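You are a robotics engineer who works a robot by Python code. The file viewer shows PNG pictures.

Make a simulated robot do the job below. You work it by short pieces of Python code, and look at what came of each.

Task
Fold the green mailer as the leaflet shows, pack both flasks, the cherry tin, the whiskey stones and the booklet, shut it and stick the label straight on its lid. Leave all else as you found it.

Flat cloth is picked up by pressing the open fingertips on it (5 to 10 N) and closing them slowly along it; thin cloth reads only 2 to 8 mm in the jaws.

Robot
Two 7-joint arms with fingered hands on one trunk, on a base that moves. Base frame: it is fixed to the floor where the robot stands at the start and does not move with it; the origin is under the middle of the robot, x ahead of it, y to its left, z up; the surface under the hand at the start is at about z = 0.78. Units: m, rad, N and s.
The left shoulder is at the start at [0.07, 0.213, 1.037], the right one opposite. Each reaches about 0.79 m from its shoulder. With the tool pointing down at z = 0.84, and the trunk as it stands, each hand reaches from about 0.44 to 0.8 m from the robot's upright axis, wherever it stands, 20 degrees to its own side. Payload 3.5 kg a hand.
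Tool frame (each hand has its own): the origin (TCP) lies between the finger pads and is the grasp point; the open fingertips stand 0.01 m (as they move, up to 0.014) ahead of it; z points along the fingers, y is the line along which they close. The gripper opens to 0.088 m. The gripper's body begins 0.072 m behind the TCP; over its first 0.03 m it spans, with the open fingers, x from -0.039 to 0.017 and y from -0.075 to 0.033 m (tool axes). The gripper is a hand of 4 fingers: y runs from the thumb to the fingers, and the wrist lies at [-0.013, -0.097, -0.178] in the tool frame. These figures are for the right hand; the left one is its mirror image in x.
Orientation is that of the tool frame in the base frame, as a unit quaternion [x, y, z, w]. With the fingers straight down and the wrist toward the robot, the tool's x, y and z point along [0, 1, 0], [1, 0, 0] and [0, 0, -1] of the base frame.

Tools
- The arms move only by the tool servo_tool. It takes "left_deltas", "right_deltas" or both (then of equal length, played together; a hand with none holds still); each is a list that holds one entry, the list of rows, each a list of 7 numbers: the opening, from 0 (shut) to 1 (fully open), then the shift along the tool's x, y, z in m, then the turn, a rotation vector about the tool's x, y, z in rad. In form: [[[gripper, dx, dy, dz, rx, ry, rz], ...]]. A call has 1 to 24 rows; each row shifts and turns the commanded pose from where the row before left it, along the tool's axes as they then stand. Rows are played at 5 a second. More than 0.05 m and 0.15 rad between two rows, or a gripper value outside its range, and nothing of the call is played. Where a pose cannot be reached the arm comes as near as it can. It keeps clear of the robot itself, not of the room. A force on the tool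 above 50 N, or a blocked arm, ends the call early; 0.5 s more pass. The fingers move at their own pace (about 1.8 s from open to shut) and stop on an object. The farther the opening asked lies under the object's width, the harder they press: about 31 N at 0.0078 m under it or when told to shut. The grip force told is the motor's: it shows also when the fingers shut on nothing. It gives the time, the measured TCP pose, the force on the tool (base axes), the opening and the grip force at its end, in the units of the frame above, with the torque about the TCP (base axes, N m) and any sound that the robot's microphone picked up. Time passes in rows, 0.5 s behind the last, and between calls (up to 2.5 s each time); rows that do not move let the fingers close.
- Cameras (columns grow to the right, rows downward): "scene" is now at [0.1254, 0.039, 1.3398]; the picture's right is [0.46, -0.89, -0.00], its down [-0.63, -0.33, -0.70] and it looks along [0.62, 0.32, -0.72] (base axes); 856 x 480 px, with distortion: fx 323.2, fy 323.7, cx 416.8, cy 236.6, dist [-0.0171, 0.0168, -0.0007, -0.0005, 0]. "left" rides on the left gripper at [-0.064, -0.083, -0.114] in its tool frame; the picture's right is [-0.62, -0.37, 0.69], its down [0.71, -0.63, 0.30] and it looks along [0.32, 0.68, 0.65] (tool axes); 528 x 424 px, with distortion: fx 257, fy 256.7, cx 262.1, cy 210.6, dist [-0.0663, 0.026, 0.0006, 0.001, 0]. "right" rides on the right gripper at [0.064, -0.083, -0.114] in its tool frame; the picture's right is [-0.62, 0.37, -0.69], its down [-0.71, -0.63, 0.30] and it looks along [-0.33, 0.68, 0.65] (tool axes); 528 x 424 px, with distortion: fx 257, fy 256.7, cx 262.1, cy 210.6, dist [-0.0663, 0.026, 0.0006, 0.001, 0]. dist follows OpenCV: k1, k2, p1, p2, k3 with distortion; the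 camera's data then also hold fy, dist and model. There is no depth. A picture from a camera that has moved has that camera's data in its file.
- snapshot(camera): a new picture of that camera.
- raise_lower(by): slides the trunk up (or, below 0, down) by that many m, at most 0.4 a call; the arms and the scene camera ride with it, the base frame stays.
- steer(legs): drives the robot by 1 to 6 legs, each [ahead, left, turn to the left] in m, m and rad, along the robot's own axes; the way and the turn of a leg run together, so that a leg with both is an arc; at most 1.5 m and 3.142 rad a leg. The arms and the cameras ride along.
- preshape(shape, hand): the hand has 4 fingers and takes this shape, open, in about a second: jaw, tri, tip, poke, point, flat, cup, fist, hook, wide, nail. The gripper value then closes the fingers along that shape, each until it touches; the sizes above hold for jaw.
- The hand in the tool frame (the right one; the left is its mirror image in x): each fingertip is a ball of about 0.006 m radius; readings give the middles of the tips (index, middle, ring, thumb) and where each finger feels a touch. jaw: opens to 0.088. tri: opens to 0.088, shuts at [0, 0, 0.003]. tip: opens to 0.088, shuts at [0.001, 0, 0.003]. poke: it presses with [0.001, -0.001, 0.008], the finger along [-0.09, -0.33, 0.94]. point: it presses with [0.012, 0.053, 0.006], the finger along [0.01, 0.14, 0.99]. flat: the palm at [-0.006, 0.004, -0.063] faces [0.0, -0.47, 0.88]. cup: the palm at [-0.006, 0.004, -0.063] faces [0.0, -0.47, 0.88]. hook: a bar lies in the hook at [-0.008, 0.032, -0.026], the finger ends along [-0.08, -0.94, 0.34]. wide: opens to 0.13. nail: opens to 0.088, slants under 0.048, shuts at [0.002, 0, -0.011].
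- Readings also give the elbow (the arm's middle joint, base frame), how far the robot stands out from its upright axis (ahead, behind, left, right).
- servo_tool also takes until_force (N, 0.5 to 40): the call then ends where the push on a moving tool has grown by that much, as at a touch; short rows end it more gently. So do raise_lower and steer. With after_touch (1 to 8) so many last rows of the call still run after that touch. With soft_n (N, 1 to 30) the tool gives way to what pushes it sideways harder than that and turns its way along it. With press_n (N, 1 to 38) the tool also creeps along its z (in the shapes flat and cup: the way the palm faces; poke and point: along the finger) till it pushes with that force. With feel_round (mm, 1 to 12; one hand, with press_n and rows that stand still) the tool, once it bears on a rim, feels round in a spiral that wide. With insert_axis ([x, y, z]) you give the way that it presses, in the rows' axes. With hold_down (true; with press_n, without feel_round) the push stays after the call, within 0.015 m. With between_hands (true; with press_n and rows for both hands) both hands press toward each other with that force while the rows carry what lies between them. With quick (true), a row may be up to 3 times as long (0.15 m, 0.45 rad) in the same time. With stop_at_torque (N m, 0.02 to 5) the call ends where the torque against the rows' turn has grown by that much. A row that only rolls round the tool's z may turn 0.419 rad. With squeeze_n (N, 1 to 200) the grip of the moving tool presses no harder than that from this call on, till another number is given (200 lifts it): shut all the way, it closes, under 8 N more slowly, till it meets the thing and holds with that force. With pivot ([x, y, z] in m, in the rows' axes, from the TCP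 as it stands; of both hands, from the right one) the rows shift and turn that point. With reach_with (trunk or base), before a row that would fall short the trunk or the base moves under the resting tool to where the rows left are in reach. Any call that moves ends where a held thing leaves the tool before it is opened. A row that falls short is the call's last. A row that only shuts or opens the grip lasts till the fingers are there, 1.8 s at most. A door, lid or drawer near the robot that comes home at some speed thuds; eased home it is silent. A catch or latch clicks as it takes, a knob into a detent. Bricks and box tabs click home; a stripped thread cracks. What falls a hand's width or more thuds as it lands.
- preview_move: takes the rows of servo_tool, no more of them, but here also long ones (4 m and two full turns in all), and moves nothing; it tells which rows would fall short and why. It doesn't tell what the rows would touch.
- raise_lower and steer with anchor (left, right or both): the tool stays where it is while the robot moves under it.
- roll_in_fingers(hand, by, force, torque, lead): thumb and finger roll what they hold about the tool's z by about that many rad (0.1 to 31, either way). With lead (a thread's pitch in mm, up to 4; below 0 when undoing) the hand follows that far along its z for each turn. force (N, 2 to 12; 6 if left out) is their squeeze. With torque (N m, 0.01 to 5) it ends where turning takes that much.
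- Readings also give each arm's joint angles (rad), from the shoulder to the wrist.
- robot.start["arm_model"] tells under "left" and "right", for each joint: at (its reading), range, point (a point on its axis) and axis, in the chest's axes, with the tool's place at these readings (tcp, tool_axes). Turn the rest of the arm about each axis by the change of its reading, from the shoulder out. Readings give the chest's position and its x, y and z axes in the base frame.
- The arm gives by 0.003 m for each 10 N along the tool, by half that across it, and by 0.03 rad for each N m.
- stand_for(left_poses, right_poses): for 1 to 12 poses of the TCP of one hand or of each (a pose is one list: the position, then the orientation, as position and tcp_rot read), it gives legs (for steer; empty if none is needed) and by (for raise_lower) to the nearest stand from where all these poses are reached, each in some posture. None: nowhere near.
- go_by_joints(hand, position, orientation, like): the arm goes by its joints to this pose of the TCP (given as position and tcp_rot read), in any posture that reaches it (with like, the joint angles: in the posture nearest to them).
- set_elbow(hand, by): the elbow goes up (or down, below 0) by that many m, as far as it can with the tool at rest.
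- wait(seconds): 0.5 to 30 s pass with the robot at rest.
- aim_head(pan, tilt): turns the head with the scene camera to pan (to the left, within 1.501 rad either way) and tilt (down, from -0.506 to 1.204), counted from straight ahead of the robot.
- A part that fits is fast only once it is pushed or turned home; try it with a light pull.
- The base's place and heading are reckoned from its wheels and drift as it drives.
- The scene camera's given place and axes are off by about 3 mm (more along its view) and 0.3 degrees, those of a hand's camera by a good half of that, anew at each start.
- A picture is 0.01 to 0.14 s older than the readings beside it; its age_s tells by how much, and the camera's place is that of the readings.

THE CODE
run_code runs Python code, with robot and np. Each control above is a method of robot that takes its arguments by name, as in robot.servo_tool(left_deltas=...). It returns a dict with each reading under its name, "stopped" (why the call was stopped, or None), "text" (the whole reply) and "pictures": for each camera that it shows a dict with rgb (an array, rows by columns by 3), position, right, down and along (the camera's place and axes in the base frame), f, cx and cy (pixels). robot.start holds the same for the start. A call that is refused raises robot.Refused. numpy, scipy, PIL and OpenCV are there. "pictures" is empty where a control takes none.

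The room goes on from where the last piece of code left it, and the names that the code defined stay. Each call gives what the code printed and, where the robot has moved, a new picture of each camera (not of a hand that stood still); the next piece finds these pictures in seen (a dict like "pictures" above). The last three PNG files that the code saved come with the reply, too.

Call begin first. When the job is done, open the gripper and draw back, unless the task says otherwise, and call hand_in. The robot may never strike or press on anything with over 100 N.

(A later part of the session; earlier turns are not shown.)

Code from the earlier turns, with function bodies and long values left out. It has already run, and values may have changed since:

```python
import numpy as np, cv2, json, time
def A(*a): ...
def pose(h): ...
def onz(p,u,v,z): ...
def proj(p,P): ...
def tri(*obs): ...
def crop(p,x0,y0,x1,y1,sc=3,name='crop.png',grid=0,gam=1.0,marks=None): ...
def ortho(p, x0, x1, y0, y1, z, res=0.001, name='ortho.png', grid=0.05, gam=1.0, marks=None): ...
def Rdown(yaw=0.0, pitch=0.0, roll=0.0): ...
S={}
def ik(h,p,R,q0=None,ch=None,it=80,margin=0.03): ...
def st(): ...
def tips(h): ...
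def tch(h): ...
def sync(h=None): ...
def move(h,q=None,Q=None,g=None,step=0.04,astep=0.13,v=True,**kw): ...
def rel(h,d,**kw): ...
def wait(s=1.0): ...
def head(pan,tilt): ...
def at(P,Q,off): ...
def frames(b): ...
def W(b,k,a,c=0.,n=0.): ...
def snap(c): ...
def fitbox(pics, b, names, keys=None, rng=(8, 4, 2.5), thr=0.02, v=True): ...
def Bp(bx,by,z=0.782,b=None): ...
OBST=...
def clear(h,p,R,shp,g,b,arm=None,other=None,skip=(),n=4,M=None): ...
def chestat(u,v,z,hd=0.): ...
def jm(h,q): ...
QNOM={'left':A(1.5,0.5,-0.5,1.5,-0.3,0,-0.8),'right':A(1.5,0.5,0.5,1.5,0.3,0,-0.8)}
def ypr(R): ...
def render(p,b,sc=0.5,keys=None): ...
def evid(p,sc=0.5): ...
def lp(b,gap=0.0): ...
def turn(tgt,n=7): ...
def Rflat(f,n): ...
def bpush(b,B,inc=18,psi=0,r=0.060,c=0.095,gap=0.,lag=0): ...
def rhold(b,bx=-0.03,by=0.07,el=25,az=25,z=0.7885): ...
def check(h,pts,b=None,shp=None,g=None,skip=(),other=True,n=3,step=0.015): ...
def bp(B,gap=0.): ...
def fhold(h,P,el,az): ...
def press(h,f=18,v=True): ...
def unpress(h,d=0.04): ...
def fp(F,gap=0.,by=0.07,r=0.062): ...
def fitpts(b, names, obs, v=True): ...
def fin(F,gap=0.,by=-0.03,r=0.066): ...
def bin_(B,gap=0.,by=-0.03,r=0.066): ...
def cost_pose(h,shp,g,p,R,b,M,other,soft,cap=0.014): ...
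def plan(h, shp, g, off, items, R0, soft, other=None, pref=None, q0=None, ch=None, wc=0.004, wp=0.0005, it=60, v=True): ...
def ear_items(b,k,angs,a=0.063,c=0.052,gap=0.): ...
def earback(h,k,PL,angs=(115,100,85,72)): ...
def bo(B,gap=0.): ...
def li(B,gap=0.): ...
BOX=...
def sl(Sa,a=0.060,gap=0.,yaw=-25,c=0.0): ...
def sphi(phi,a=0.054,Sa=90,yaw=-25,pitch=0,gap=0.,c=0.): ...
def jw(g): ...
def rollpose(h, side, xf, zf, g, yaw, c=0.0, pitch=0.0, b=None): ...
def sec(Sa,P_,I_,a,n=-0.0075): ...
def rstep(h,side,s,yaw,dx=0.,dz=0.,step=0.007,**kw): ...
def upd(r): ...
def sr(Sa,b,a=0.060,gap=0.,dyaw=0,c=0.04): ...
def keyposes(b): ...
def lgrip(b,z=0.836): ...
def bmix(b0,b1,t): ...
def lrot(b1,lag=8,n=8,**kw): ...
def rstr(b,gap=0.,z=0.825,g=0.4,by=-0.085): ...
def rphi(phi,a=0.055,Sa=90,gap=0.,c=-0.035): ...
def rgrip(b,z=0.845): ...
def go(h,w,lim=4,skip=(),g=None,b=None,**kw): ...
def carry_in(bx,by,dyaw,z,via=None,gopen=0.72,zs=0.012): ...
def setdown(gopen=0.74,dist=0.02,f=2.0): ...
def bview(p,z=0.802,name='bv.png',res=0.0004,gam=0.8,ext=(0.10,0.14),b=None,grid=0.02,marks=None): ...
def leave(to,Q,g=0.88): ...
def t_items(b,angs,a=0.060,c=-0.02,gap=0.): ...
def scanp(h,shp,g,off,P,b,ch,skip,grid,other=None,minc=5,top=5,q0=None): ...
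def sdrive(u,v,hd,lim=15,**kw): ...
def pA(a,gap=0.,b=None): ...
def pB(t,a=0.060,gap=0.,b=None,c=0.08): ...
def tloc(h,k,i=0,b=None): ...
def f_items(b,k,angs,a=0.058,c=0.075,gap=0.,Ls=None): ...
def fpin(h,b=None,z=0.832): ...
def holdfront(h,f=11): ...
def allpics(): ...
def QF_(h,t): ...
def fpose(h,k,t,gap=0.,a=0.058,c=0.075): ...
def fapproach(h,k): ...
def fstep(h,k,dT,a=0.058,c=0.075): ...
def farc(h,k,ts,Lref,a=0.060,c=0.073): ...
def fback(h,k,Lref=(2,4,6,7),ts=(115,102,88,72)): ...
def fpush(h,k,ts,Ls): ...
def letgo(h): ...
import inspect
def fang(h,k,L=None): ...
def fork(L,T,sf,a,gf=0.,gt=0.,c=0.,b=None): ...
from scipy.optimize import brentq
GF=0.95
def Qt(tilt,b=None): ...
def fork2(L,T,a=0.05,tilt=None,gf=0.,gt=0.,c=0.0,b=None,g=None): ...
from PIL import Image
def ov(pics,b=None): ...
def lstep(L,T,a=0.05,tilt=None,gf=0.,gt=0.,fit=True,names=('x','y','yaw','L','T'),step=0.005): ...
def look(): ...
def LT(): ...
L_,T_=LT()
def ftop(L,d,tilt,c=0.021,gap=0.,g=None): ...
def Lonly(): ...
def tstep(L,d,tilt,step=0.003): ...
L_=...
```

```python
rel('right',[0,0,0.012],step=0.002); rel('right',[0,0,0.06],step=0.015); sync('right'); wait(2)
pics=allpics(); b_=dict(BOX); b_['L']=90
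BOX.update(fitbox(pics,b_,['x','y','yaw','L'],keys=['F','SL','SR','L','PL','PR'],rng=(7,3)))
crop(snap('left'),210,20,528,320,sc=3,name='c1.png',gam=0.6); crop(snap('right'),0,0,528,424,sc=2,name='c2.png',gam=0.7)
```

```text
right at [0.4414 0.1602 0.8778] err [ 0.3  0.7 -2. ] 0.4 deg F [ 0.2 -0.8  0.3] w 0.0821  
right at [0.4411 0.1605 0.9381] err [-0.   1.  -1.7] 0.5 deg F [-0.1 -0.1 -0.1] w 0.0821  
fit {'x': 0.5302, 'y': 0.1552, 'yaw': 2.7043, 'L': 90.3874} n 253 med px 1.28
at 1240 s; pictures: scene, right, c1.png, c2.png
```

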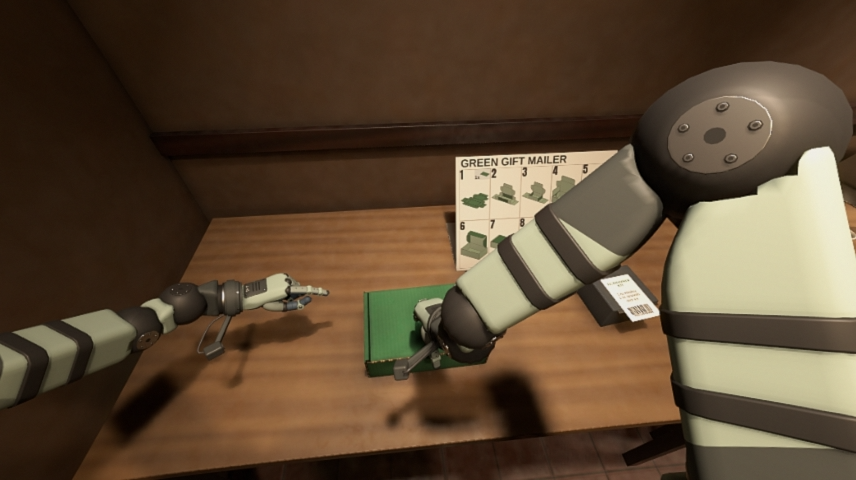

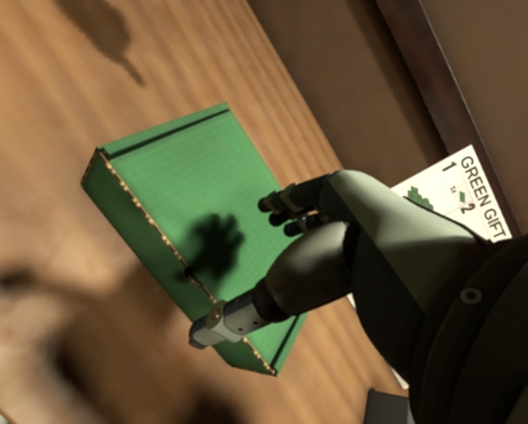

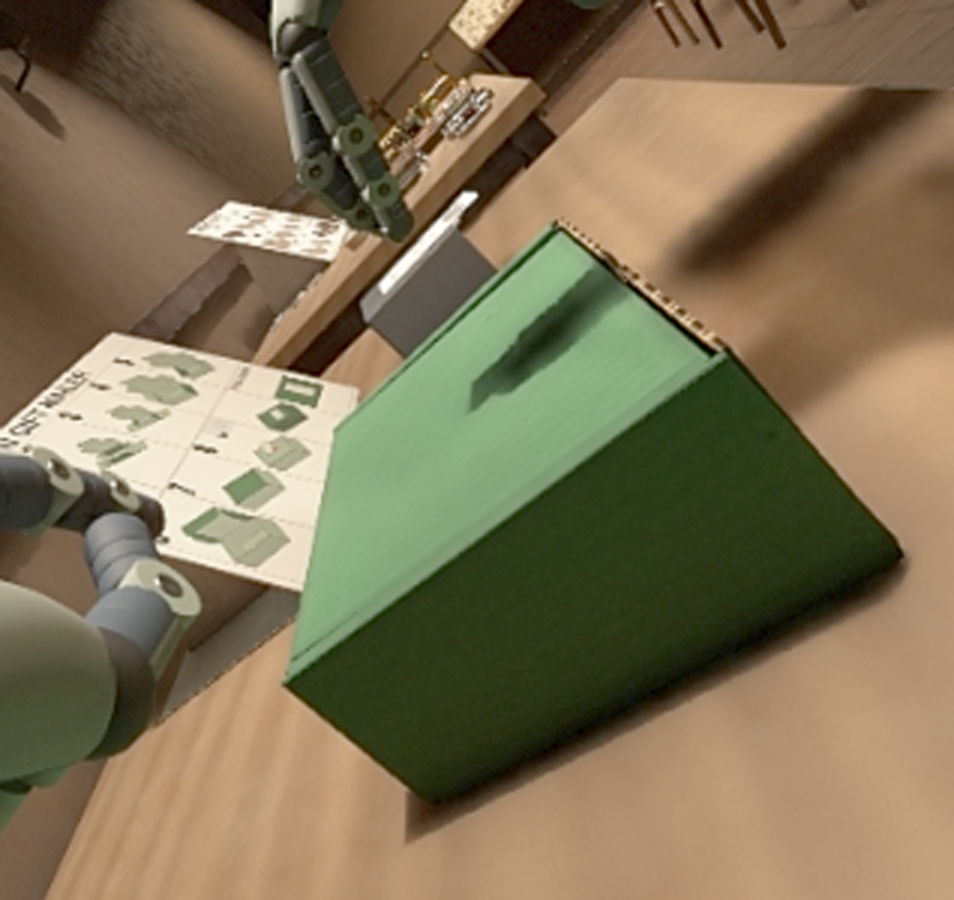

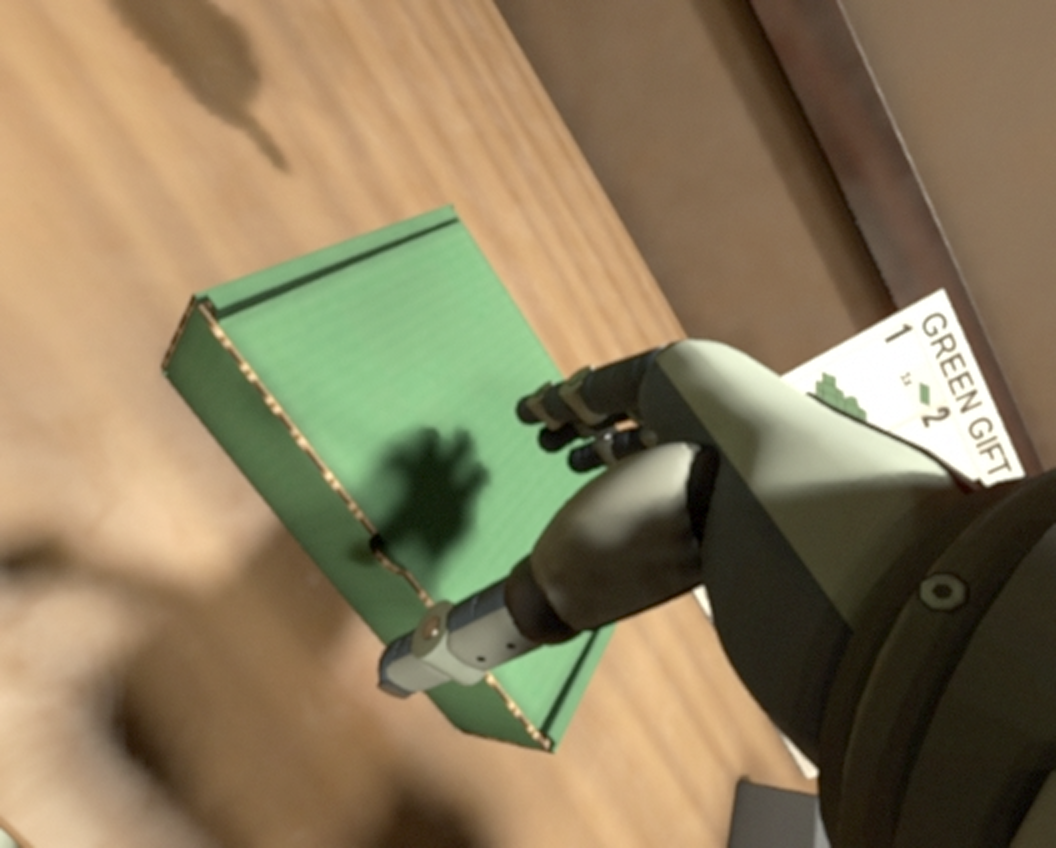

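```python
BOX.update(L=91.5,T=89,x=0.530,yaw=2.4)
print(OBST)
sync('left'); p,q=pose('left')
go('left',[(p+A(-0.03,0.03,0.08),q),(A(0.46,0.47,1.02),Rdown(-25,30,0))],step=0.03)
go('right',[(A(0.44,0.10,1.0),Rdown(5,10,0)),(A(0.42,-0.02,1.02),Rdown(0,25,0))],step=0.03)
sdrive(0.0,-0.05,0.0)
head(-0.35,0.8); st()
```

```text
{'table': ((0.308, -0.67, 0.74), (0.99, 0.78, 0.78)), 'wall': ((-2, 0.825, 0), (2, 2, 2)), 'back': ((1.0, -2, 0), (2, 2, 2)), 'disp': ((0.485, -0.42, 0.78), (0.66, -0.25, 0.875)), 'contents': ((0.46, 0.06, 0.78), (0.56, 0.24, 0.814))}
check left [(40.7, 'wall', 'arm'), (112.6, 'SL', 'I3'), (116.7, 'IL', 'I3')] ik 0.000 [ 2.53  1.95  0.75  2.48  0.7   0.27 -1.57]
left at [0.4584 0.4691 1.0217] err [-1.6 -0.9  1.7] 0.4 deg F [ 0.5 -0.5  0.6] w 0.0  
check right [(80.3, 'L', 'M3'), (88.7, 'T', 'I3'), (89.1, 'F', 'I3')] ik 0.081 [ 0.99  1.24  2.54  2.48  1.44  0.52 -0.61]
right hand would fall short: row 1, 2 (row 1: joint 4 at its end (1 is at the shoulder); short by 0.022 m and 0.07 rad; the last pose is in reach with the trunk moved by -0.25 m; with reach_with the robot looks for a place from which the rows are in reach)
Traceback (most recent call last):
  File "code204", line 5, in <module>
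    go('right',[(A(0.44,0.10,1.0),Rdown(5,10,0)),(A(0.42,-0.02,1.02),Rdown(0,25,0))],step=0.03)
    ~~^^^^^^^^^^^^^^^^^^^^^^^^^^^^^^^^^^^^^^^^^^^^^^^^^^^^^^^^^^^^^^^^^^^^^^^^^^^^^^^^^^^^^^^^^
  File "code150", line 5, in go
    if not prevs(h,w): raise RuntimeError('reach')
                       ^^^^^^^^^^^^^^^^^^^^^^^^^^^
RuntimeError: reach
at 1243 s; pictures: scene, left
```

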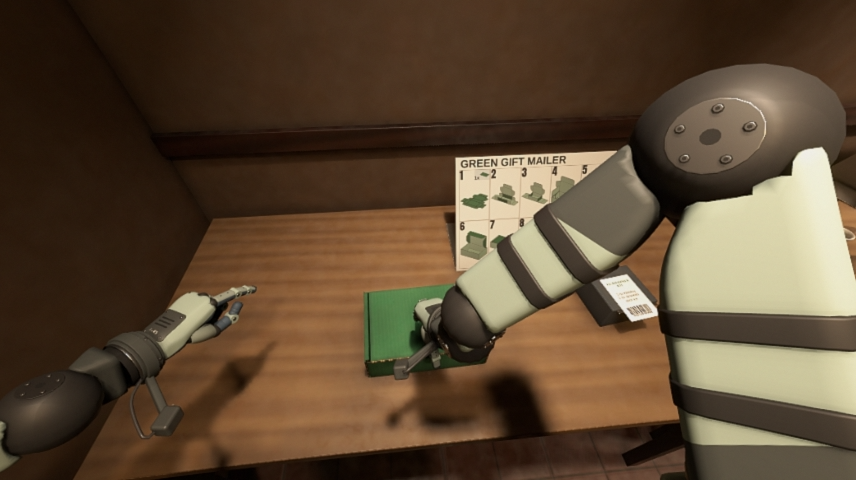

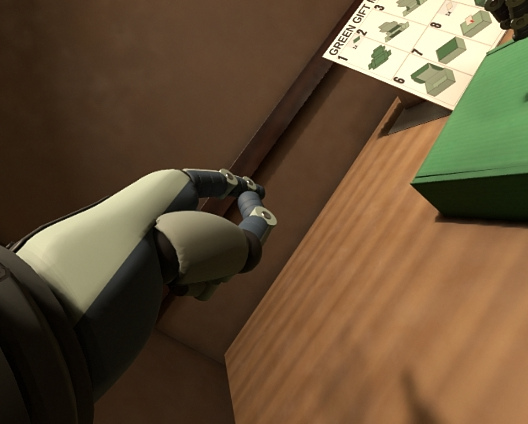

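```python
OBST.pop('contents',None)
st()
go('right',[(A(0.50,0.10,0.99),Rdown(5,0,0)),(A(0.53,-0.02,1.01),Rdown(0,10,0))],step=0.03)
sdrive(0.0,-0.05,0.0)
head(-0.35,0.8); st()
```

```text
left p [0.4584 0.4691 1.0217] q [0.8153 0.5174 0.1424 0.2176] F [ 0.4946 -0.5247  0.6   ] M [ 0.0097 -0.0022 -0.01  ] w 0.0 gf 0.1 point
right p [0.4413 0.1604 0.9385] q [ 0.6292  0.7771 -0.0076 -0.0129] F [ 0.4273  0.5171 -1.    ] M [0.0165 0.027  0.01  ] w 0.0821 gf 0.0 jaw
base [0.0387 0.2105 0.0021] chest [0.0399 0.2102 1.1767] out [0.469, 0.265, 0.57, 0.279] elb [0.067  0.7043 1.0878] [0.3293 0.0063 1.3778]
qL [2.505, 1.953, 0.782, 2.494, 0.695, 0.269, -1.576] qR [2.382, 0.038, 0.724, 2.339, 0.651, 0.424, 0.272]
check right [(75.8, 'L', 'M3'), (88.3, 'T', 'I3'), (89.2, 'F', 'I3')] ik 0.000 [ 2.62  0.61  0.35  2.28  0.53  0.44 -0.28]
right at [ 0.5323 -0.0198  1.0101] err [2.3 0.2 0.1] 0.4 deg F [ 0.9 -0.7 -0.3] w 0.0821  
drive clearance (np.float64(56.7), 'left', 'wall', 'arm')
left p [0.4199 0.2179 1.0203] q [0.8152 0.5174 0.1402 0.2194] F [-0.135  -0.5846  0.9   ] M [0.0217 0.0052 0.01  ] w 0.0 gf 0.0 point
right p [ 0.4926 -0.2726  1.0101] q [0.7023 0.7068 0.0583 0.062 ] F [0.6296 0.0599 0.3   ] M [-0.0097  0.0022  0.03  ] w 0.0821 gf 0.1 jaw
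base [ 0.0004 -0.0465  0.0001] chest [ 0.0025 -0.0426  1.1752] out [0.551, 0.265, 0.571, 0.447] elb [0.0309 0.4476 1.0887] [ 0.2138 -0.4236  1.3741]
qL [2.505, 1.955, 0.789, 2.492, 0.7, 0.258, -1.569] qR [2.627, 0.63, 0.361, 2.283, 0.548, 0.433, -0.291]
left p [0.4211 0.2132 1.0217] q [0.8163 0.5157 0.14   0.2192] F [-0.5547 -0.1798 -0.6   ] M [0.024 0.015 0.   ] w 0.0 gf 0.1 point
right p [ 0.4929 -0.2757  1.0101] q [0.7034 0.7059 0.0586 0.06  ] F [-0.0075  0.4122 -0.3   ] M [-0.0315 -0.003  -0.02  ] w 0.0821 gf 0.1 jaw
base [ 0.0004 -0.0468  0.0001] chest [ 0.0038 -0.0468  1.1761] out [0.551, 0.265, 0.569, 0.451] elb [0.0309 0.4476 1.0887] [ 0.2138 -0.4236  1.3741]
qL [2.505, 1.955, 0.789, 2.492, 0.7, 0.258, -1.571] qR [2.627, 0.632, 0.361, 2.285, 0.548, 0.433, -0.291]
at 1250 s; pictures: scene, right, left
```

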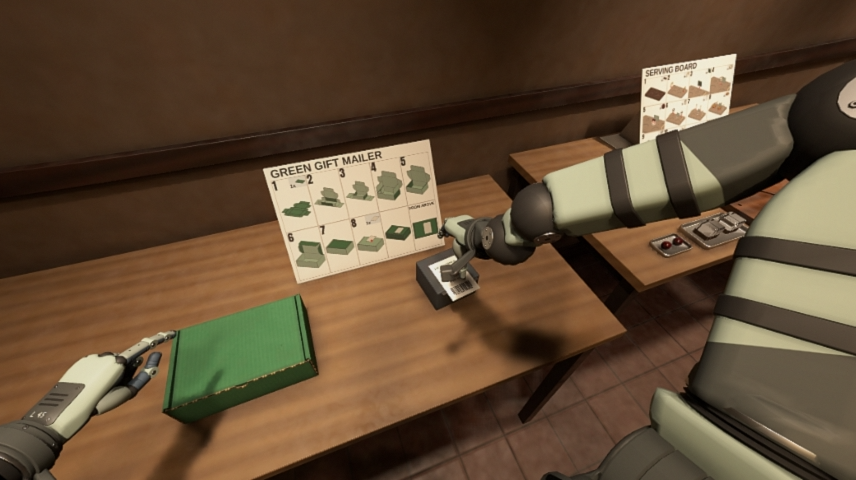

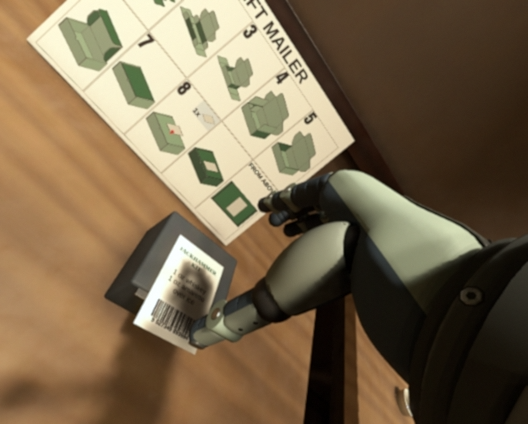

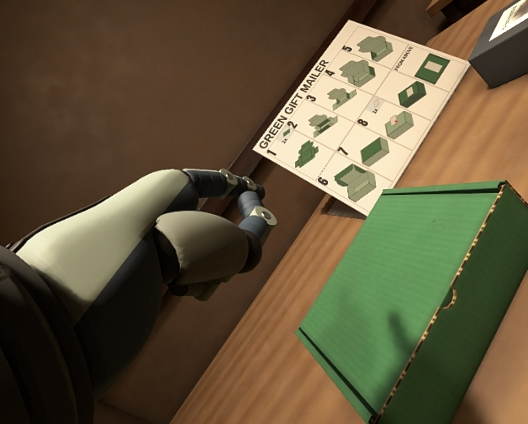

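```python
go('right',[(A(0.47,-0.40,0.945),Rdown(0,0,0))],step=0.03); wait(0.6)
LA=snap('right'); SA=snap('scene'); LLf=snap('left')
crop(LA,60,60,380,380,sc=3,name='c1.png',grid=20)
go('right',[(A(0.50,-0.27,0.93),Rdown(-65,0,0))],step=0.03); wait(0.6)
LB=snap('right'); crop(LB,0,0,528,424,sc=2,name='c2.png',grid=20)
```

```text
check right [(61.0, 'disp', 'M3'), (156.0, 'table', 'M3'), (239.2, 'leaflet', 'I3')] ik 0.000 [ 2.67  0.96  0.05  2.1   0.43  0.22 -0.79]
right at [ 0.4708 -0.4006  0.945 ] err [ 0.8 -0.6  0. ] 0.2 deg F [0.1 0.3 0.9] w 0.0821  
check right [(46.0, 'disp', 'M3'), (141.0, 'table', 'M3'), (224.3, 'leaflet', 'I3')] ik 0.000 [ 2.16  0.11  0.6   1.81  1.19 -0.09  1.02]
right at [ 0.5017 -0.2703  0.9304] err [ 1.7 -0.3  0.4] 0.2 deg F [-0.8  0.1 -0.3] w 0.0821
at 1256 s; pictures: scene, right, c1.png, c2.png
```

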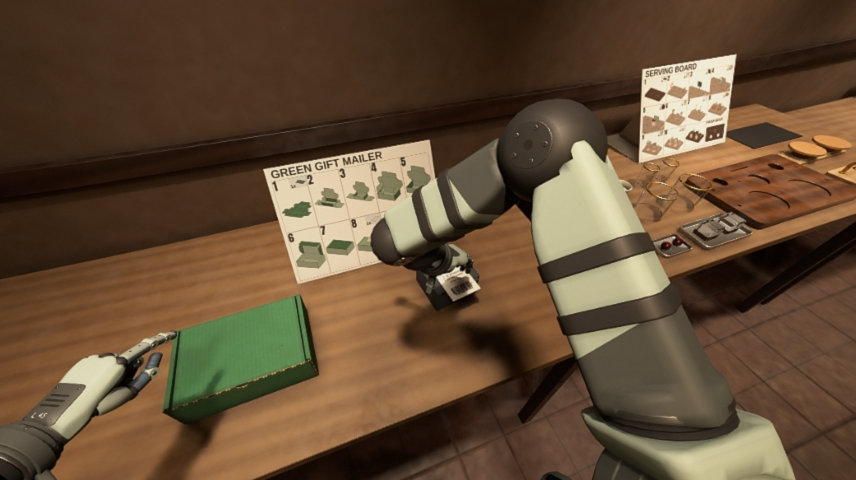

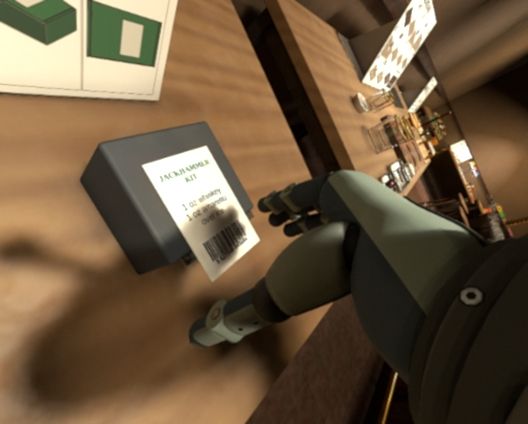

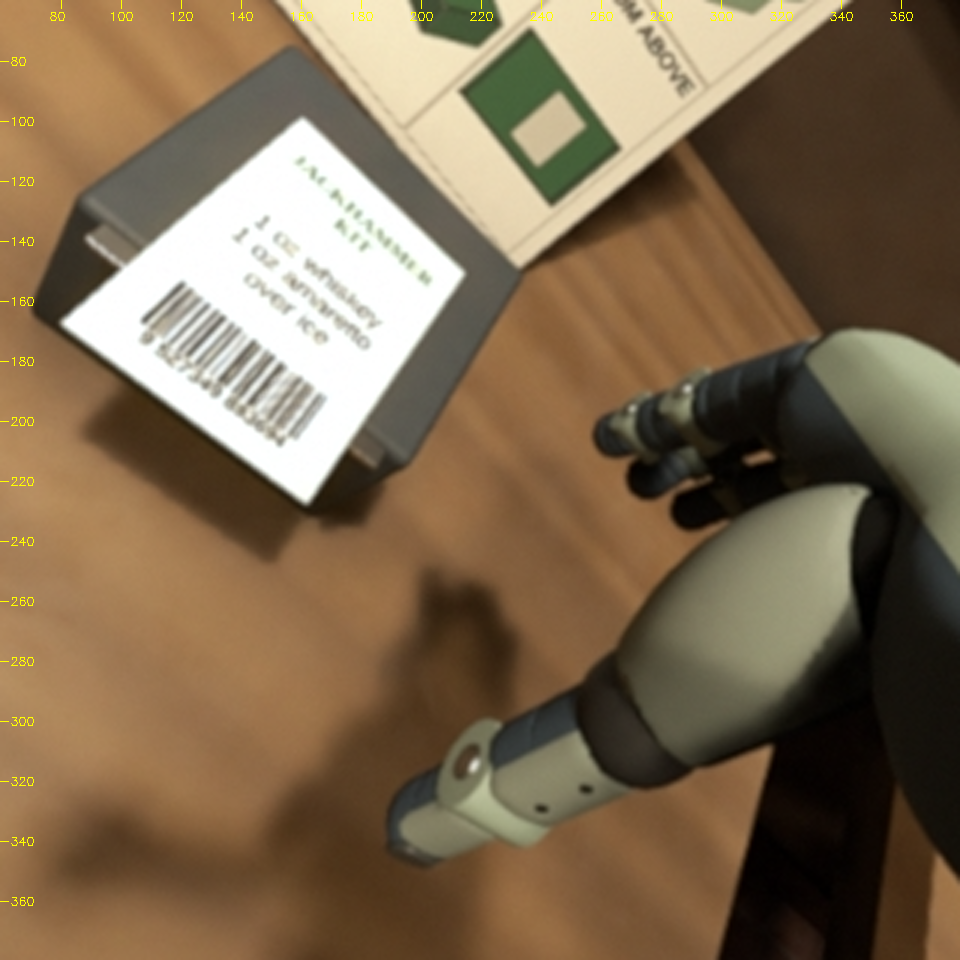

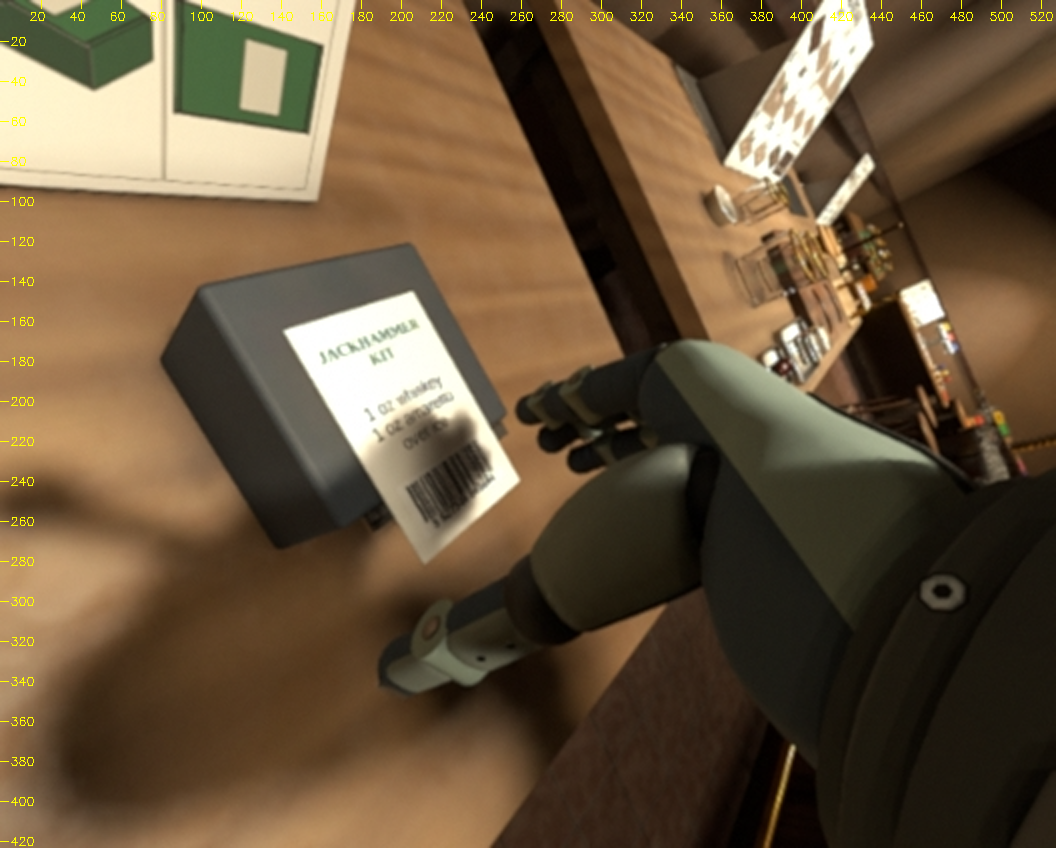

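```python
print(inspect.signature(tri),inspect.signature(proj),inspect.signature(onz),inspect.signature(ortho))
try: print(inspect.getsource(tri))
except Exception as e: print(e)
cA=[(160.7,99),(215.3,150.7),(162.3,228.3),(80,167.7)]; cB=[(142,165),(207,145.5),(260,240.5),(212.5,281.5)]
dA=[(156.5,74.5),(234.5,149.5),(196,214),(85.5,126),(70.5,163.5)]; dB=[(100,143),(205,121.5),(253,209),(160,240),(139,274)]
for a,b_ in list(zip(cA,cB))+list(zip(dA,dB)):
    try: print(tri([(LA,*(A(*a)-0.5)),(LB,*(A(*b_)-0.5))]))
    except Exception as e: print('err',e); break
```

```text
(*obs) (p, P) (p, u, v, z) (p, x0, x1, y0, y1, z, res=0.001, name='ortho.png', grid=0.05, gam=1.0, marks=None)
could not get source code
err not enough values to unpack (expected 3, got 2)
at 1256 s; pictures: none, as the robot has not moved
```

```python
for a,b_ in list(zip(cA,cB))+list(zip(dA,dB)):
    print(tri((LA,*(A(*a)-0.5)),(LB,*(A(*b_)-0.5))))
```

```text
(array([ 0.5967, -0.2742,  0.856 ]), [0.00023244141786540602, 0.00023244141786522282])
(array([ 0.6071, -0.3488,  0.8567]), [0.00014972752874150902, 0.00014972752874146727])
(array([ 0.4953, -0.3652,  0.8546]), [5.388382616602525e-05, 5.388382616616434e-05])
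(array([ 0.4852, -0.2903,  0.8552]), [0.0007102785357895197, 0.00071027853578947])
(array([ 0.6189, -0.2502,  0.8542]), [0.0008198923267310562, 0.0008198923267308657])
(array([ 0.6362, -0.3633,  0.8545]), [0.000437641385435968, 0.0004376413854359752])
(array([ 0.5302, -0.3789,  0.8528]), [0.0012653406795097135, 0.0012653406795096077])
(array([ 0.5292, -0.2644,  0.842 ]), [0.00822220220249496, 0.008222202202495026])
(array([ 0.5158, -0.2653,  0.7824]), [0.0006268712823709234, 0.0006268712823707386])
at 1256 s; pictures: none, as the robot has not moved
```

```python
LAB=np.array([[0.5967,-0.2742,0.856],[0.6071,-0.3488,0.856],[0.4953,-0.3652,0.855],[0.4852,-0.2903,0.855]])
go('right',[(A(0.58,-0.30,0.96),Rdown(0,10,0)),(A(0.635,-0.375,0.93),Rdown(15,18,0))],step=0.03,lim=10); wait(0.6)
LC=snap('right'); crop(LC,0,0,400,400,sc=2.5,name='c1.png')
crop(LLf,430,0,528,110,sc=7,name='c2.png',gam=0.7)
```

```text
check right [(32.6, 'disp', 'T3'), (93.5, 'leaflet', 'R3'), (127.6, 'table', 'T3')] ik 0.000 [ 2.11  0.71  0.19  1.5  -0.24  0.09 -0.92]
right at [ 0.6351 -0.3745  0.9299] err [ 0.1  0.5 -0.1] 0.1 deg F [-0.7  0.1 -0.5] w 0.0821
at 1260 s; pictures: scene, right, c1.png, c2.png
```

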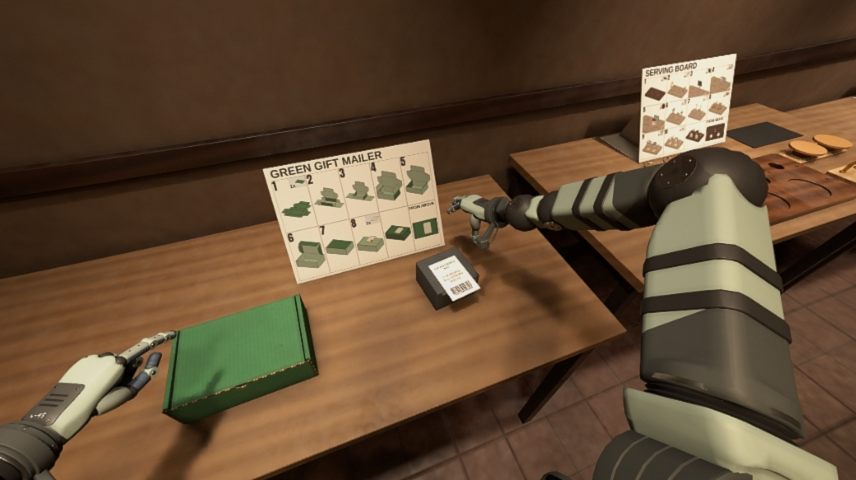

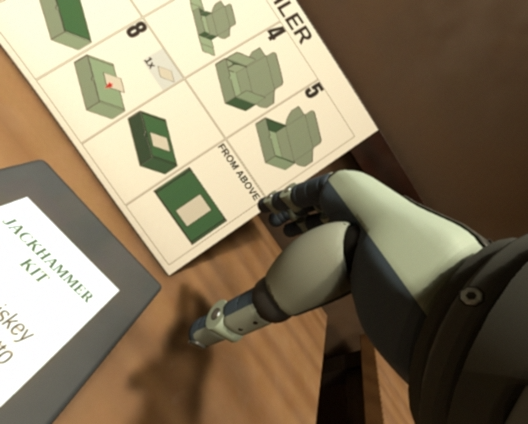

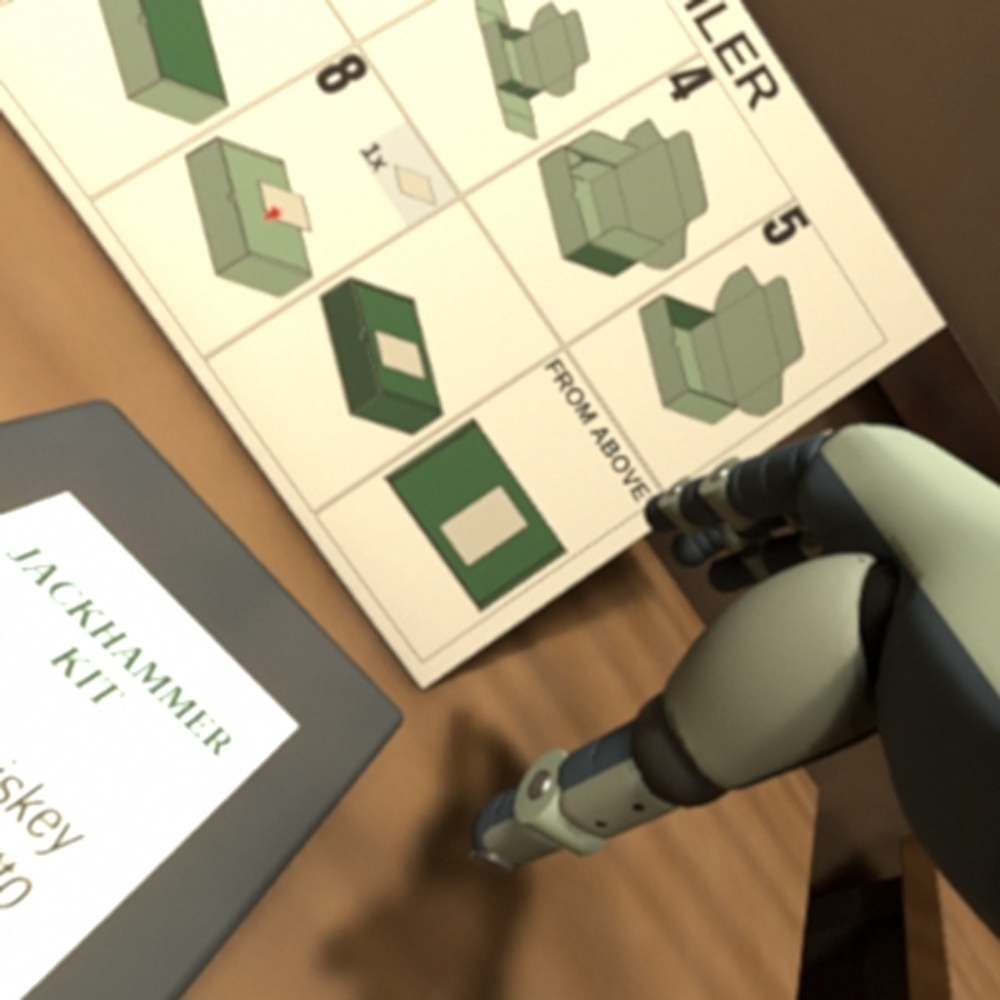

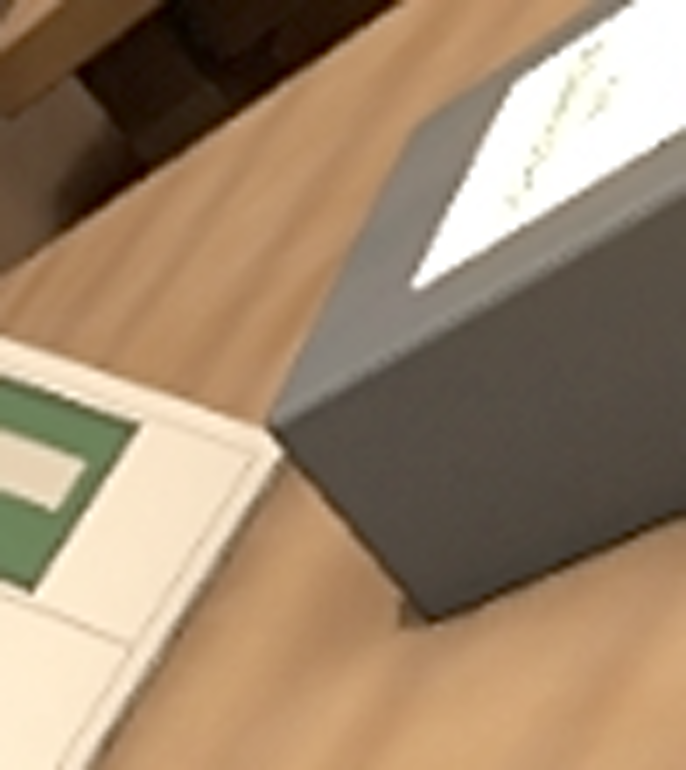

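```python
import cv2
K_=np.array([[257,0,262.1],[0,256.7,210.6],[0,0,1]]); D_=np.array([-0.0663,0.026,0.0006,0.001,0])
def und(pts): return cv2.undistortPoints(np.array(pts,float).reshape(-1,1,2),K_,D_,P=K_).reshape(-1,2)
oc=np.array([(472,418),(567,552),(482,612),(385,478)])/2.5-0.5
dst=np.array([(0,0),(254,0),(254,169),(0,169)],float)
H=cv2.getPerspectiveTransform(und(oc).astype('f4'),(dst*3+60).astype('f4'))
im=cv2.undistort(np.ascontiguousarray(LC['rgb']),K_,D_); wp=cv2.warpPerspective(im,H,(254*3+120,169*3+120),flags=cv2.INTER_CUBIC)
Image.fromarray(wp).save('c1.png')
gch=wp[...,0].astype(float)
def edges(v):
    mid=(np.percentile(v,5)+np.percentile(v,95))/2; s=np.where(np.diff((v>mid).astype(int))!=0)[0]; return np.round((s+0.5-60)/3,1)
print('across',edges(gch[250:370].mean(0))); print('depth',edges(gch[:,440:550].mean(1)))
```

```text
across [  0.8 109.2 183.8 252.8]
depth [ -1.5  26.5 143.2 170.8]
at 1260 s; pictures: c1.png
```

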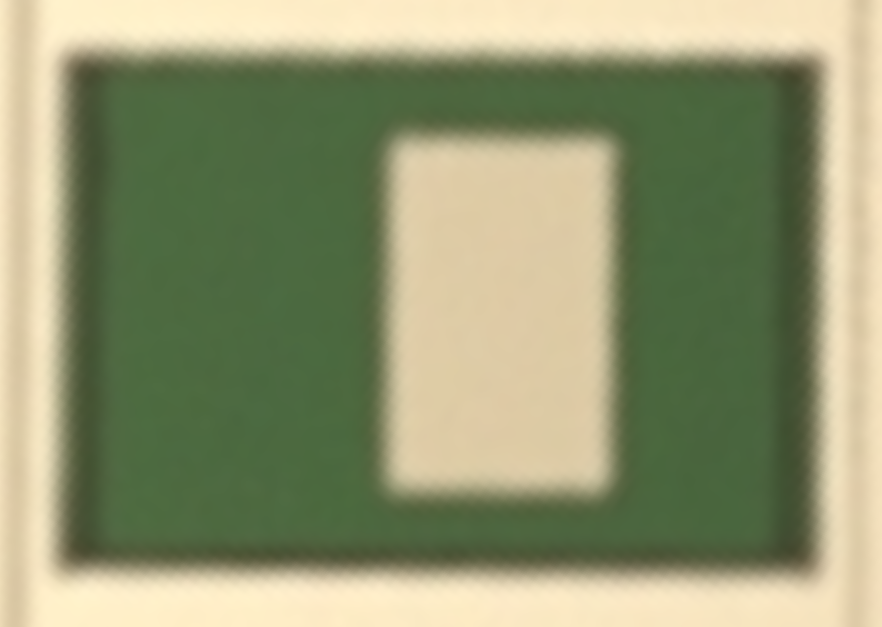

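```python
LYAW=8.3; lf=A(np.cos(np.radians(LYAW)),np.sin(np.radians(LYAW)),0); ll=A(-lf[1],lf[0],0)
LN=(LAB[2]+LAB[3])/2; LN[2]=0.8553
print(robot.start['arm_model']['right'] if False else [np.round(j['range'],2).tolist() for j in robot.start['arm_model']['right']['joints']] if 'joints' in robot.start['arm_model']['right'] else robot.start['arm_model']['right'].keys())
OBST['disp']=((0.515,-0.385,0.78),(0.64,-0.248,0.855))
rng_=np.random.default_rng(0)
def multi(h,p,Q,ch,N=14):
    out=[]
    for i in range(N):
        q0=np.array(QNOM[h])+rng_.normal(0,0.9,7)*(i>0)
        q,e,an,arm=ik(h,p,Q,q0,ch,it=70)
        if e+0.1*an<0.002: out.append((jm(h,q)[0],jm(h,q)[1],np.round(q,2),arm))
    out.sort(key=lambda o:-o[0]); return out
Pg=LN+lf*0.012
for nm,Q in(('a70',Rdown(LYAW,70,0)),('a62',Rdown(LYAW,62,0)),('b90',Rdown(LYAW,90,180)),('b90 y-30',Rdown(LYAW-30,90,180)),('b90 y30',Rdown(LYAW+30,90,180))):
    for (u,v,z) in((-0.1,-0.1,1.05),(-0.1,-0.1,1.17),(-0.1,-0.25,1.1)):
        o=multi('right',Pg,Q,chestat(u,v,z),N=8)
        print(nm,(u,v,z),[(a,b_,c.tolist()) for a,b_,c,_ in o[:1]], clear('right',Pg,Q,'jaw',0.25,BOX,o[0][3],n=2) if o else None)
```

```text
dict_keys(['at', 'range', 'point', 'axis', 'slides', 'tcp', 'tool_axes'])
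a70 (-0.1, -0.1, 1.05) [(0.17, 6, [1.84, -0.14, -0.3, 1.82, -0.05, 1.84, 0.29])] [(6.1, 'table', 'wrist'), (9.5, 'disp', 'M3')]
a70 (-0.1, -0.1, 1.17) [(0.44, 5, [0.45, 0.64, 1.92, 1.27, -1.03, -0.12, -2.19])] [(6.1, 'table', 'wrist'), (9.5, 'disp', 'M3')]
a70 (-0.1, -0.25, 1.1) [(0.24, 5, [0.73, 0.45, 1.56, 1.48, -1.23, 0.29, -2.48])] [(6.1, 'table', 'wrist'), (9.5, 'disp', 'M3')]
a62 (-0.1, -0.1, 1.05) [(0.11, 5, [1.51, 0.81, 0.62, 1.77, -1.35, 0.65, -1.97])] [(7.9, 'disp', 'M3'), (30.6, 'table', 'arm')]
a62 (-0.1, -0.1, 1.17) [(0.58, 5, [0.47, 0.74, 1.93, 1.45, -0.89, 0.05, -2.24])] [(7.9, 'disp', 'M3'), (33.8, 'table', 'cam')]
a62 (-0.1, -0.25, 1.1) [(0.29, 2, [1.8, -0.11, 0.24, 1.73, 0.17, 1.65, -0.04])] [(7.9, 'disp', 'M3'), (33.8, 'table', 'cam')]
b90 (-0.1, -0.1, 1.05) [] None
b90 (-0.1, -0.1, 1.17) [] None
b90 (-0.1, -0.25, 1.1) [] None
b90 y-30 (-0.1, -0.1, 1.05) [] None
b90 y-30 (-0.1, -0.1, 1.17) [] None
b90 y-30 (-0.1, -0.25, 1.1) [] None
b90 y30 (-0.1, -0.1, 1.05) [] None
b90 y30 (-0.1, -0.1, 1.17) [] None
b90 y30 (-0.1, -0.25, 1.1) [] None
at 1260 s; pictures: none, as the robot has not moved
```

```python
print(np.round(robot.start['arm_model']['right']['range'],2).tolist())
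Qg=Rdown(LYAW,67,0)
for (u,v,z) in((-0.1,-0.1,1.17),(-0.1,-0.1,1.10),(-0.14,-0.1,1.12),(-0.1,-0.03,1.12),(-0.14,-0.03,1.12),(-0.1,-0.18,1.12)):
    o=multi('right',Pg,Qg,chestat(u,v,z),N=10)
    print((u,v,z),[(a,b_,c.tolist()) for a,b_,c,_ in o[:2]], clear('right',Pg,Qg,'jaw',0.25,BOX,o[0][3],n=2) if o else None)
Qp=Rdown(BOX['yaw'],72,0); Pp=Bp(-0.04,-0.02,0.895)
for (u,v,z,hd) in((-0.1,0.21,1.12,0),(-0.1,0.21,1.12,0.2),(-0.06,0.21,1.12,0.2),(-0.1,0.21,1.12,0.35),(-0.1,0.21,1.05,0.2),(-0.1,0.21,1.17,0.2)):
    o=multi('right',Pp,Qp,chestat(u,v,z,hd),N=10)
    print((u,v,z,hd),[(a,b_,c.tolist()) for a,b_,c,_ in o[:2]], clear('right',Pp,Qp,'jaw',0.0,BOX,o[0][3],n=2) if o else None)
```

```text
[[-1.15, 2.97], [-0.4, 2.57], [-2.57, 2.57], [0.03, 2.51], [-1.47, 1.47], [-2.01, 2.01], [-3.0, 3.0]]
(-0.1, -0.1, 1.17) [(0.21, 6, [1.5, -0.05, -0.21, 1.47, 0.1, 1.8, 0.31]), (0.21, 6, [1.5, -0.06, -0.22, 1.47, 0.08, 1.8, 0.3])] [(8.9, 'disp', 'M3'), (16.7, 'table', 'wrist')]
(-0.1, -0.1, 1.1) [(0.19, 3, [0.26, 0.71, 2.38, 1.68, -0.64, 0.0, -2.46]), (0.19, 6, [1.73, -0.06, -0.16, 1.7, 0.29, 1.81, 0.47])] [(8.9, 'disp', 'M3'), (16.7, 'table', 'wrist')]
(-0.14, -0.1, 1.12) [(0.3, 2, [1.62, -0.1, -0.33, 1.48, -0.22, 1.67, 0.13]), (0.19, 5, [1.09, 0.68, 0.99, 1.27, -1.28, 0.45, -1.84])] [(8.9, 'disp', 'M3'), (16.7, 'table', 'wrist')]
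(-0.1, -0.03, 1.12) [(0.34, 5, [0.77, 0.94, 1.49, 1.44, -1.12, 0.12, -1.96]), (0.22, 5, [0.94, 0.92, 1.2, 1.4, -1.24, 0.22, -1.88])] [(8.9, 'disp', 'M3'), (16.7, 'table', 'wrist')]
(-0.14, -0.03, 1.12) [(0.39, 5, [0.86, 0.84, 1.43, 1.24, -1.08, 0.13, -1.84]), (0.33, 6, [1.56, -0.01, -0.35, 1.39, 0.35, 1.68, 0.71])] [(8.9, 'disp', 'M3'), (16.7, 'table', 'wrist')]
(-0.1, -0.18, 1.12) [(0.2, 2, [1.67, -0.2, -0.2, 1.65, -0.4, 1.79, -0.19]), (0.18, 6, [1.62, 0.0, 0.27, 1.59, 0.84, 1.82, 0.59])] [(8.9, 'disp', 'M3'), (16.7, 'table', 'wrist')]
(-0.1, 0.21, 1.12, 0) [(0.19, 7, [0.45, 0.34, 2.0, 1.6, -1.07, 0.11, -2.81]), (0.13, 6, [1.73, -0.08, 0.3, 1.7, 0.03, 1.88, -0.26])] [(13.6, 'F', 'T1'), (17.1, 'L', 'T1')]
(-0.1, 0.21, 1.12, 0.2) [(0.07, 5, [0.5, 0.59, 1.81, 1.73, -1.4, 0.25, -2.78]), (0.04, 5, [0.52, 0.59, 1.78, 1.72, -1.42, 0.27, -2.77])] [(13.6, 'F', 'T1'), (17.1, 'L', 'T1')]
(-0.06, 0.21, 1.12, 0.2) [(0.03, 5, [0.38, 0.59, 1.85, 1.87, -1.43, 0.17, -2.91])] [(13.6, 'F', 'T1'), (17.1, 'L', 'T1')]
(-0.1, 0.21, 1.12, 0.35) [(0.09, 5, [0.24, 0.68, 2.1, 1.86, -1.37, 0.17, -2.85]), (0.06, 5, [0.28, 0.69, 2.05, 1.86, -1.41, 0.19, -2.84])] [(13.6, 'F', 'T1'), (17.1, 'L', 'T1')]
(-0.1, 0.21, 1.05, 0.2) [(0.04, 7, [0.59, 0.65, 1.85, 1.95, -1.39, 0.38, -2.96]), (0.04, 7, [0.56, 0.64, 1.88, 1.96, -1.37, 0.37, -2.96])] [(13.6, 'F', 'T1'), (17.1, 'L', 'T1')]
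(-0.1, 0.21, 1.17, 0.2) [(0.24, 7, [0.24, 0.44, 2.17, 1.58, -1.15, -0.02, -2.76]), (0.09, 5, [0.43, 0.51, 1.84, 1.52, -1.38, 0.15, -2.65])] [(13.6, 'F', 'T1'), (17.1, 'L', 'T1')]
at 1260 s; pictures: none, as the robot has not moved
```

```python
go('right',[(A(0.635,-0.36,0.98),Rdown(12,25,0))],step=0.03,lim=10)
sdrive(-0.14,-0.07,0.0)
st()
Pg=LN+lf*0.012
w=[(A(0.49,-0.35,0.98),Rdown(LYAW,45,0)),(A(0.455,-0.335,0.95),Rdown(LYAW,62,0)),(Pg-lf*0.05+A(0,0,0.03),Qg)]
go('right',w,step=0.03,lim=10,g=0.35); wait(0.6); head(-0.35,0.65); st()
```

```text
check right [(63.7, 'disp', 'T3'), (100.6, 'leaflet', 'R3'), (138.7, 'table', 'T3')] ik 0.000 [ 2.26  0.74  0.18  1.66 -0.23  0.24 -0.93]
right at [ 0.6354 -0.36    0.9801] err [0.4 0.  0.1] 0.4 deg F [ 0.3 -0.5  0.3] w 0.0821  
drive clearance (np.float64(97.3), 'right', 'disp', 'T3')
left p [0.2826 0.1896 1.0211] q [0.8158 0.517  0.1402 0.2183] F [0.6447 0.5696 0.1   ] M [-0.0045 -0.0195  0.02  ] w 0.0 gf 0.0 point
right p [ 0.497  -0.3842  0.9797] q [0.6166 0.757  0.1688 0.135 ] F [ 1.0794  0.6745 -0.6   ] M [0.0045 0.0195 0.02  ] w 0.0821 gf 0.1 jaw
base [-0.1368 -0.0704  0.0051] chest [-0.1354 -0.069   1.174 ] out [0.69, 0.265, 0.568, 0.483] elb [-0.1081  0.4241  1.0905] [ 0.1223 -0.4798  1.2925]
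qL [2.505, 1.953, 0.794, 2.494, 0.705, 0.257, -1.564] qR [2.262, 0.757, 0.187, 1.672, -0.215, 0.244, -0.937]
left p [0.2825 0.1895 1.0212] q [0.8158 0.517  0.1402 0.2183] F [-0.4498 -0.6146  0.4   ] M [ 0.0247 -0.0262  0.04  ] w 0.0 gf 0.0 point
right p [ 0.4969 -0.384   0.9799] q [0.6156 0.7579 0.1687 0.1349] F [-0.5022 -0.3972  0.    ] M [-0.003   0.0315 -0.02  ] w 0.0821 gf 0.0 jaw
base [-0.1368 -0.0704  0.0051] chest [-0.1352 -0.0691  1.174 ] out [0.689, 0.265, 0.568, 0.483] elb [-0.1065  0.4244  1.0893] [ 0.1223 -0.4798  1.2925]
qL [2.505, 1.955, 0.796, 2.496, 0.705, 0.257, -1.564] qR [2.264, 0.759, 0.187, 1.674, -0.215, 0.244, -0.939]
check right [(53.4, 'table', 'cam'), (62.3, 'disp', 'T3'), (261.3, 'leaflet', 'M3')] ik 0.000 [ 1.01  0.78  0.93  1.34 -1.44  0.38 -1.88]
right at [ 0.4536 -0.3323  0.8844] err [ 1.   0.9 -0.9] 0.1 deg F [-0.3 -0.   0.6] w 0.0291  
left p [0.2825 0.1897 1.0212] q [0.8158 0.517  0.1402 0.2183] F [ 0.8845  0.7195 -0.1   ] M [0.0217 0.0052 0.02  ] w 0.0 gf 0.1 point
right p [ 0.4538 -0.3325  0.8847] q [0.5459 0.6312 0.4168 0.3605] F [-0.3224 -0.9519  0.8   ] M [-0.0052  0.0217  0.02  ] w 0.0291 gf 0.0 jaw
base [-0.1368 -0.0704  0.0051] chest [-0.1354 -0.0702  1.1757] out [0.611, 0.265, 0.568, 0.476] elb [-0.1094  0.4242  1.0893] [ 0.1207 -0.4696  1.0424]
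qL [2.499, 1.955, 0.791, 2.494, 0.698, 0.258, -1.571] qR [1.035, 0.768, 0.874, 1.339, -1.466, 0.408, -1.873]
at 1268 s; pictures: scene, right, left
```

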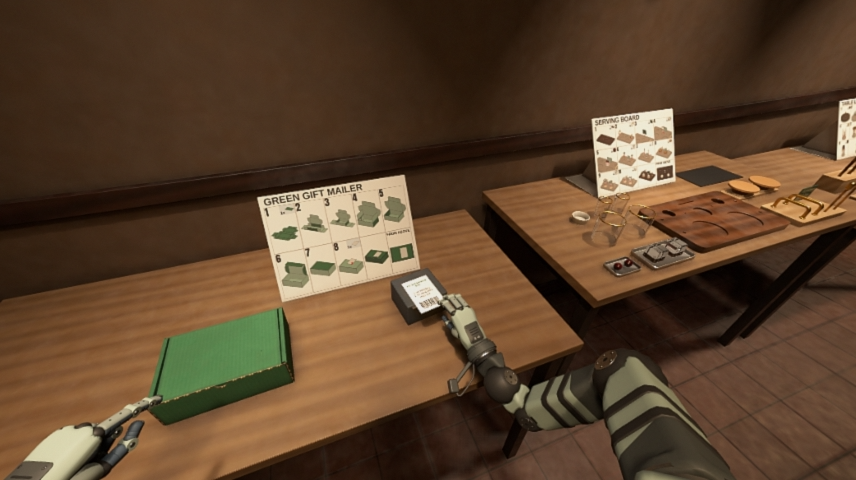

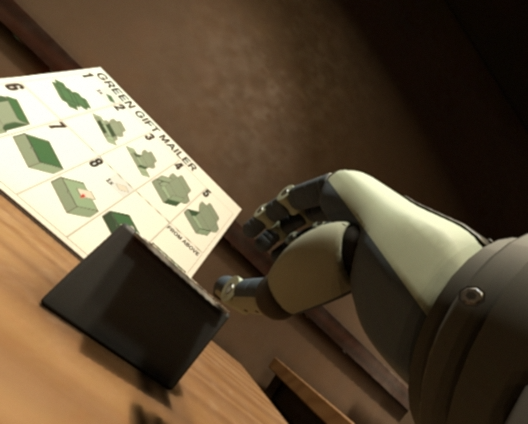

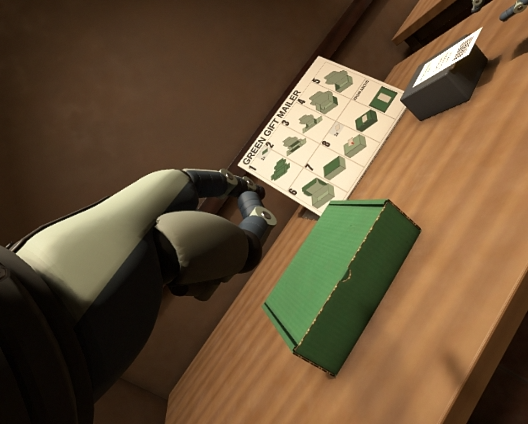

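```python
def polyov(p,polys,box,sc=4,name='ov.png',gam=1.0,pts=()):
    x0,y0,x1,y1=box; im=np.ascontiguousarray(p['rgb'][y0:y1,x0:x1]); im=cv2.resize(im,None,fx=sc,fy=sc,interpolation=cv2.INTER_CUBIC)
    im=(255*(im/255.)**gam).astype(np.uint8)
    def px(P):
        uv=np.array(proj(p,P),float).ravel()[:2]; return (int(round((uv[0]+0.5-x0)*sc)),int(round((uv[1]+0.5-y0)*sc)))
    for poly,col in zip(polys,[(255,0,255),(0,255,255),(255,255,0)]):
        for i in range(len(poly)): cv2.line(im,px(poly[i]),px(poly[(i+1)%len(poly)]),col,1,cv2.LINE_AA)
    for P in pts: cv2.circle(im,px(P),4,(255,0,0),1,cv2.LINE_AA)
    Image.fromarray(im).save(name)
ps,pl,pr=snap('scene'),snap('left'),snap('right')
polyov(ps,[LAB],(380,255,480,345),sc=9,name='ov0.png',pts=tips('right'))
polyov(pl,[LAB],(390,0,528,125),sc=7,name='ov1.png',pts=tips('right'))
polyov(pr,[LAB],(90,190,310,350),sc=4,name='ov2.png',gam=0.7,pts=tips('right'))
```

```text
at 1268 s; pictures: ov0.png, ov1.png, ov2.png
```

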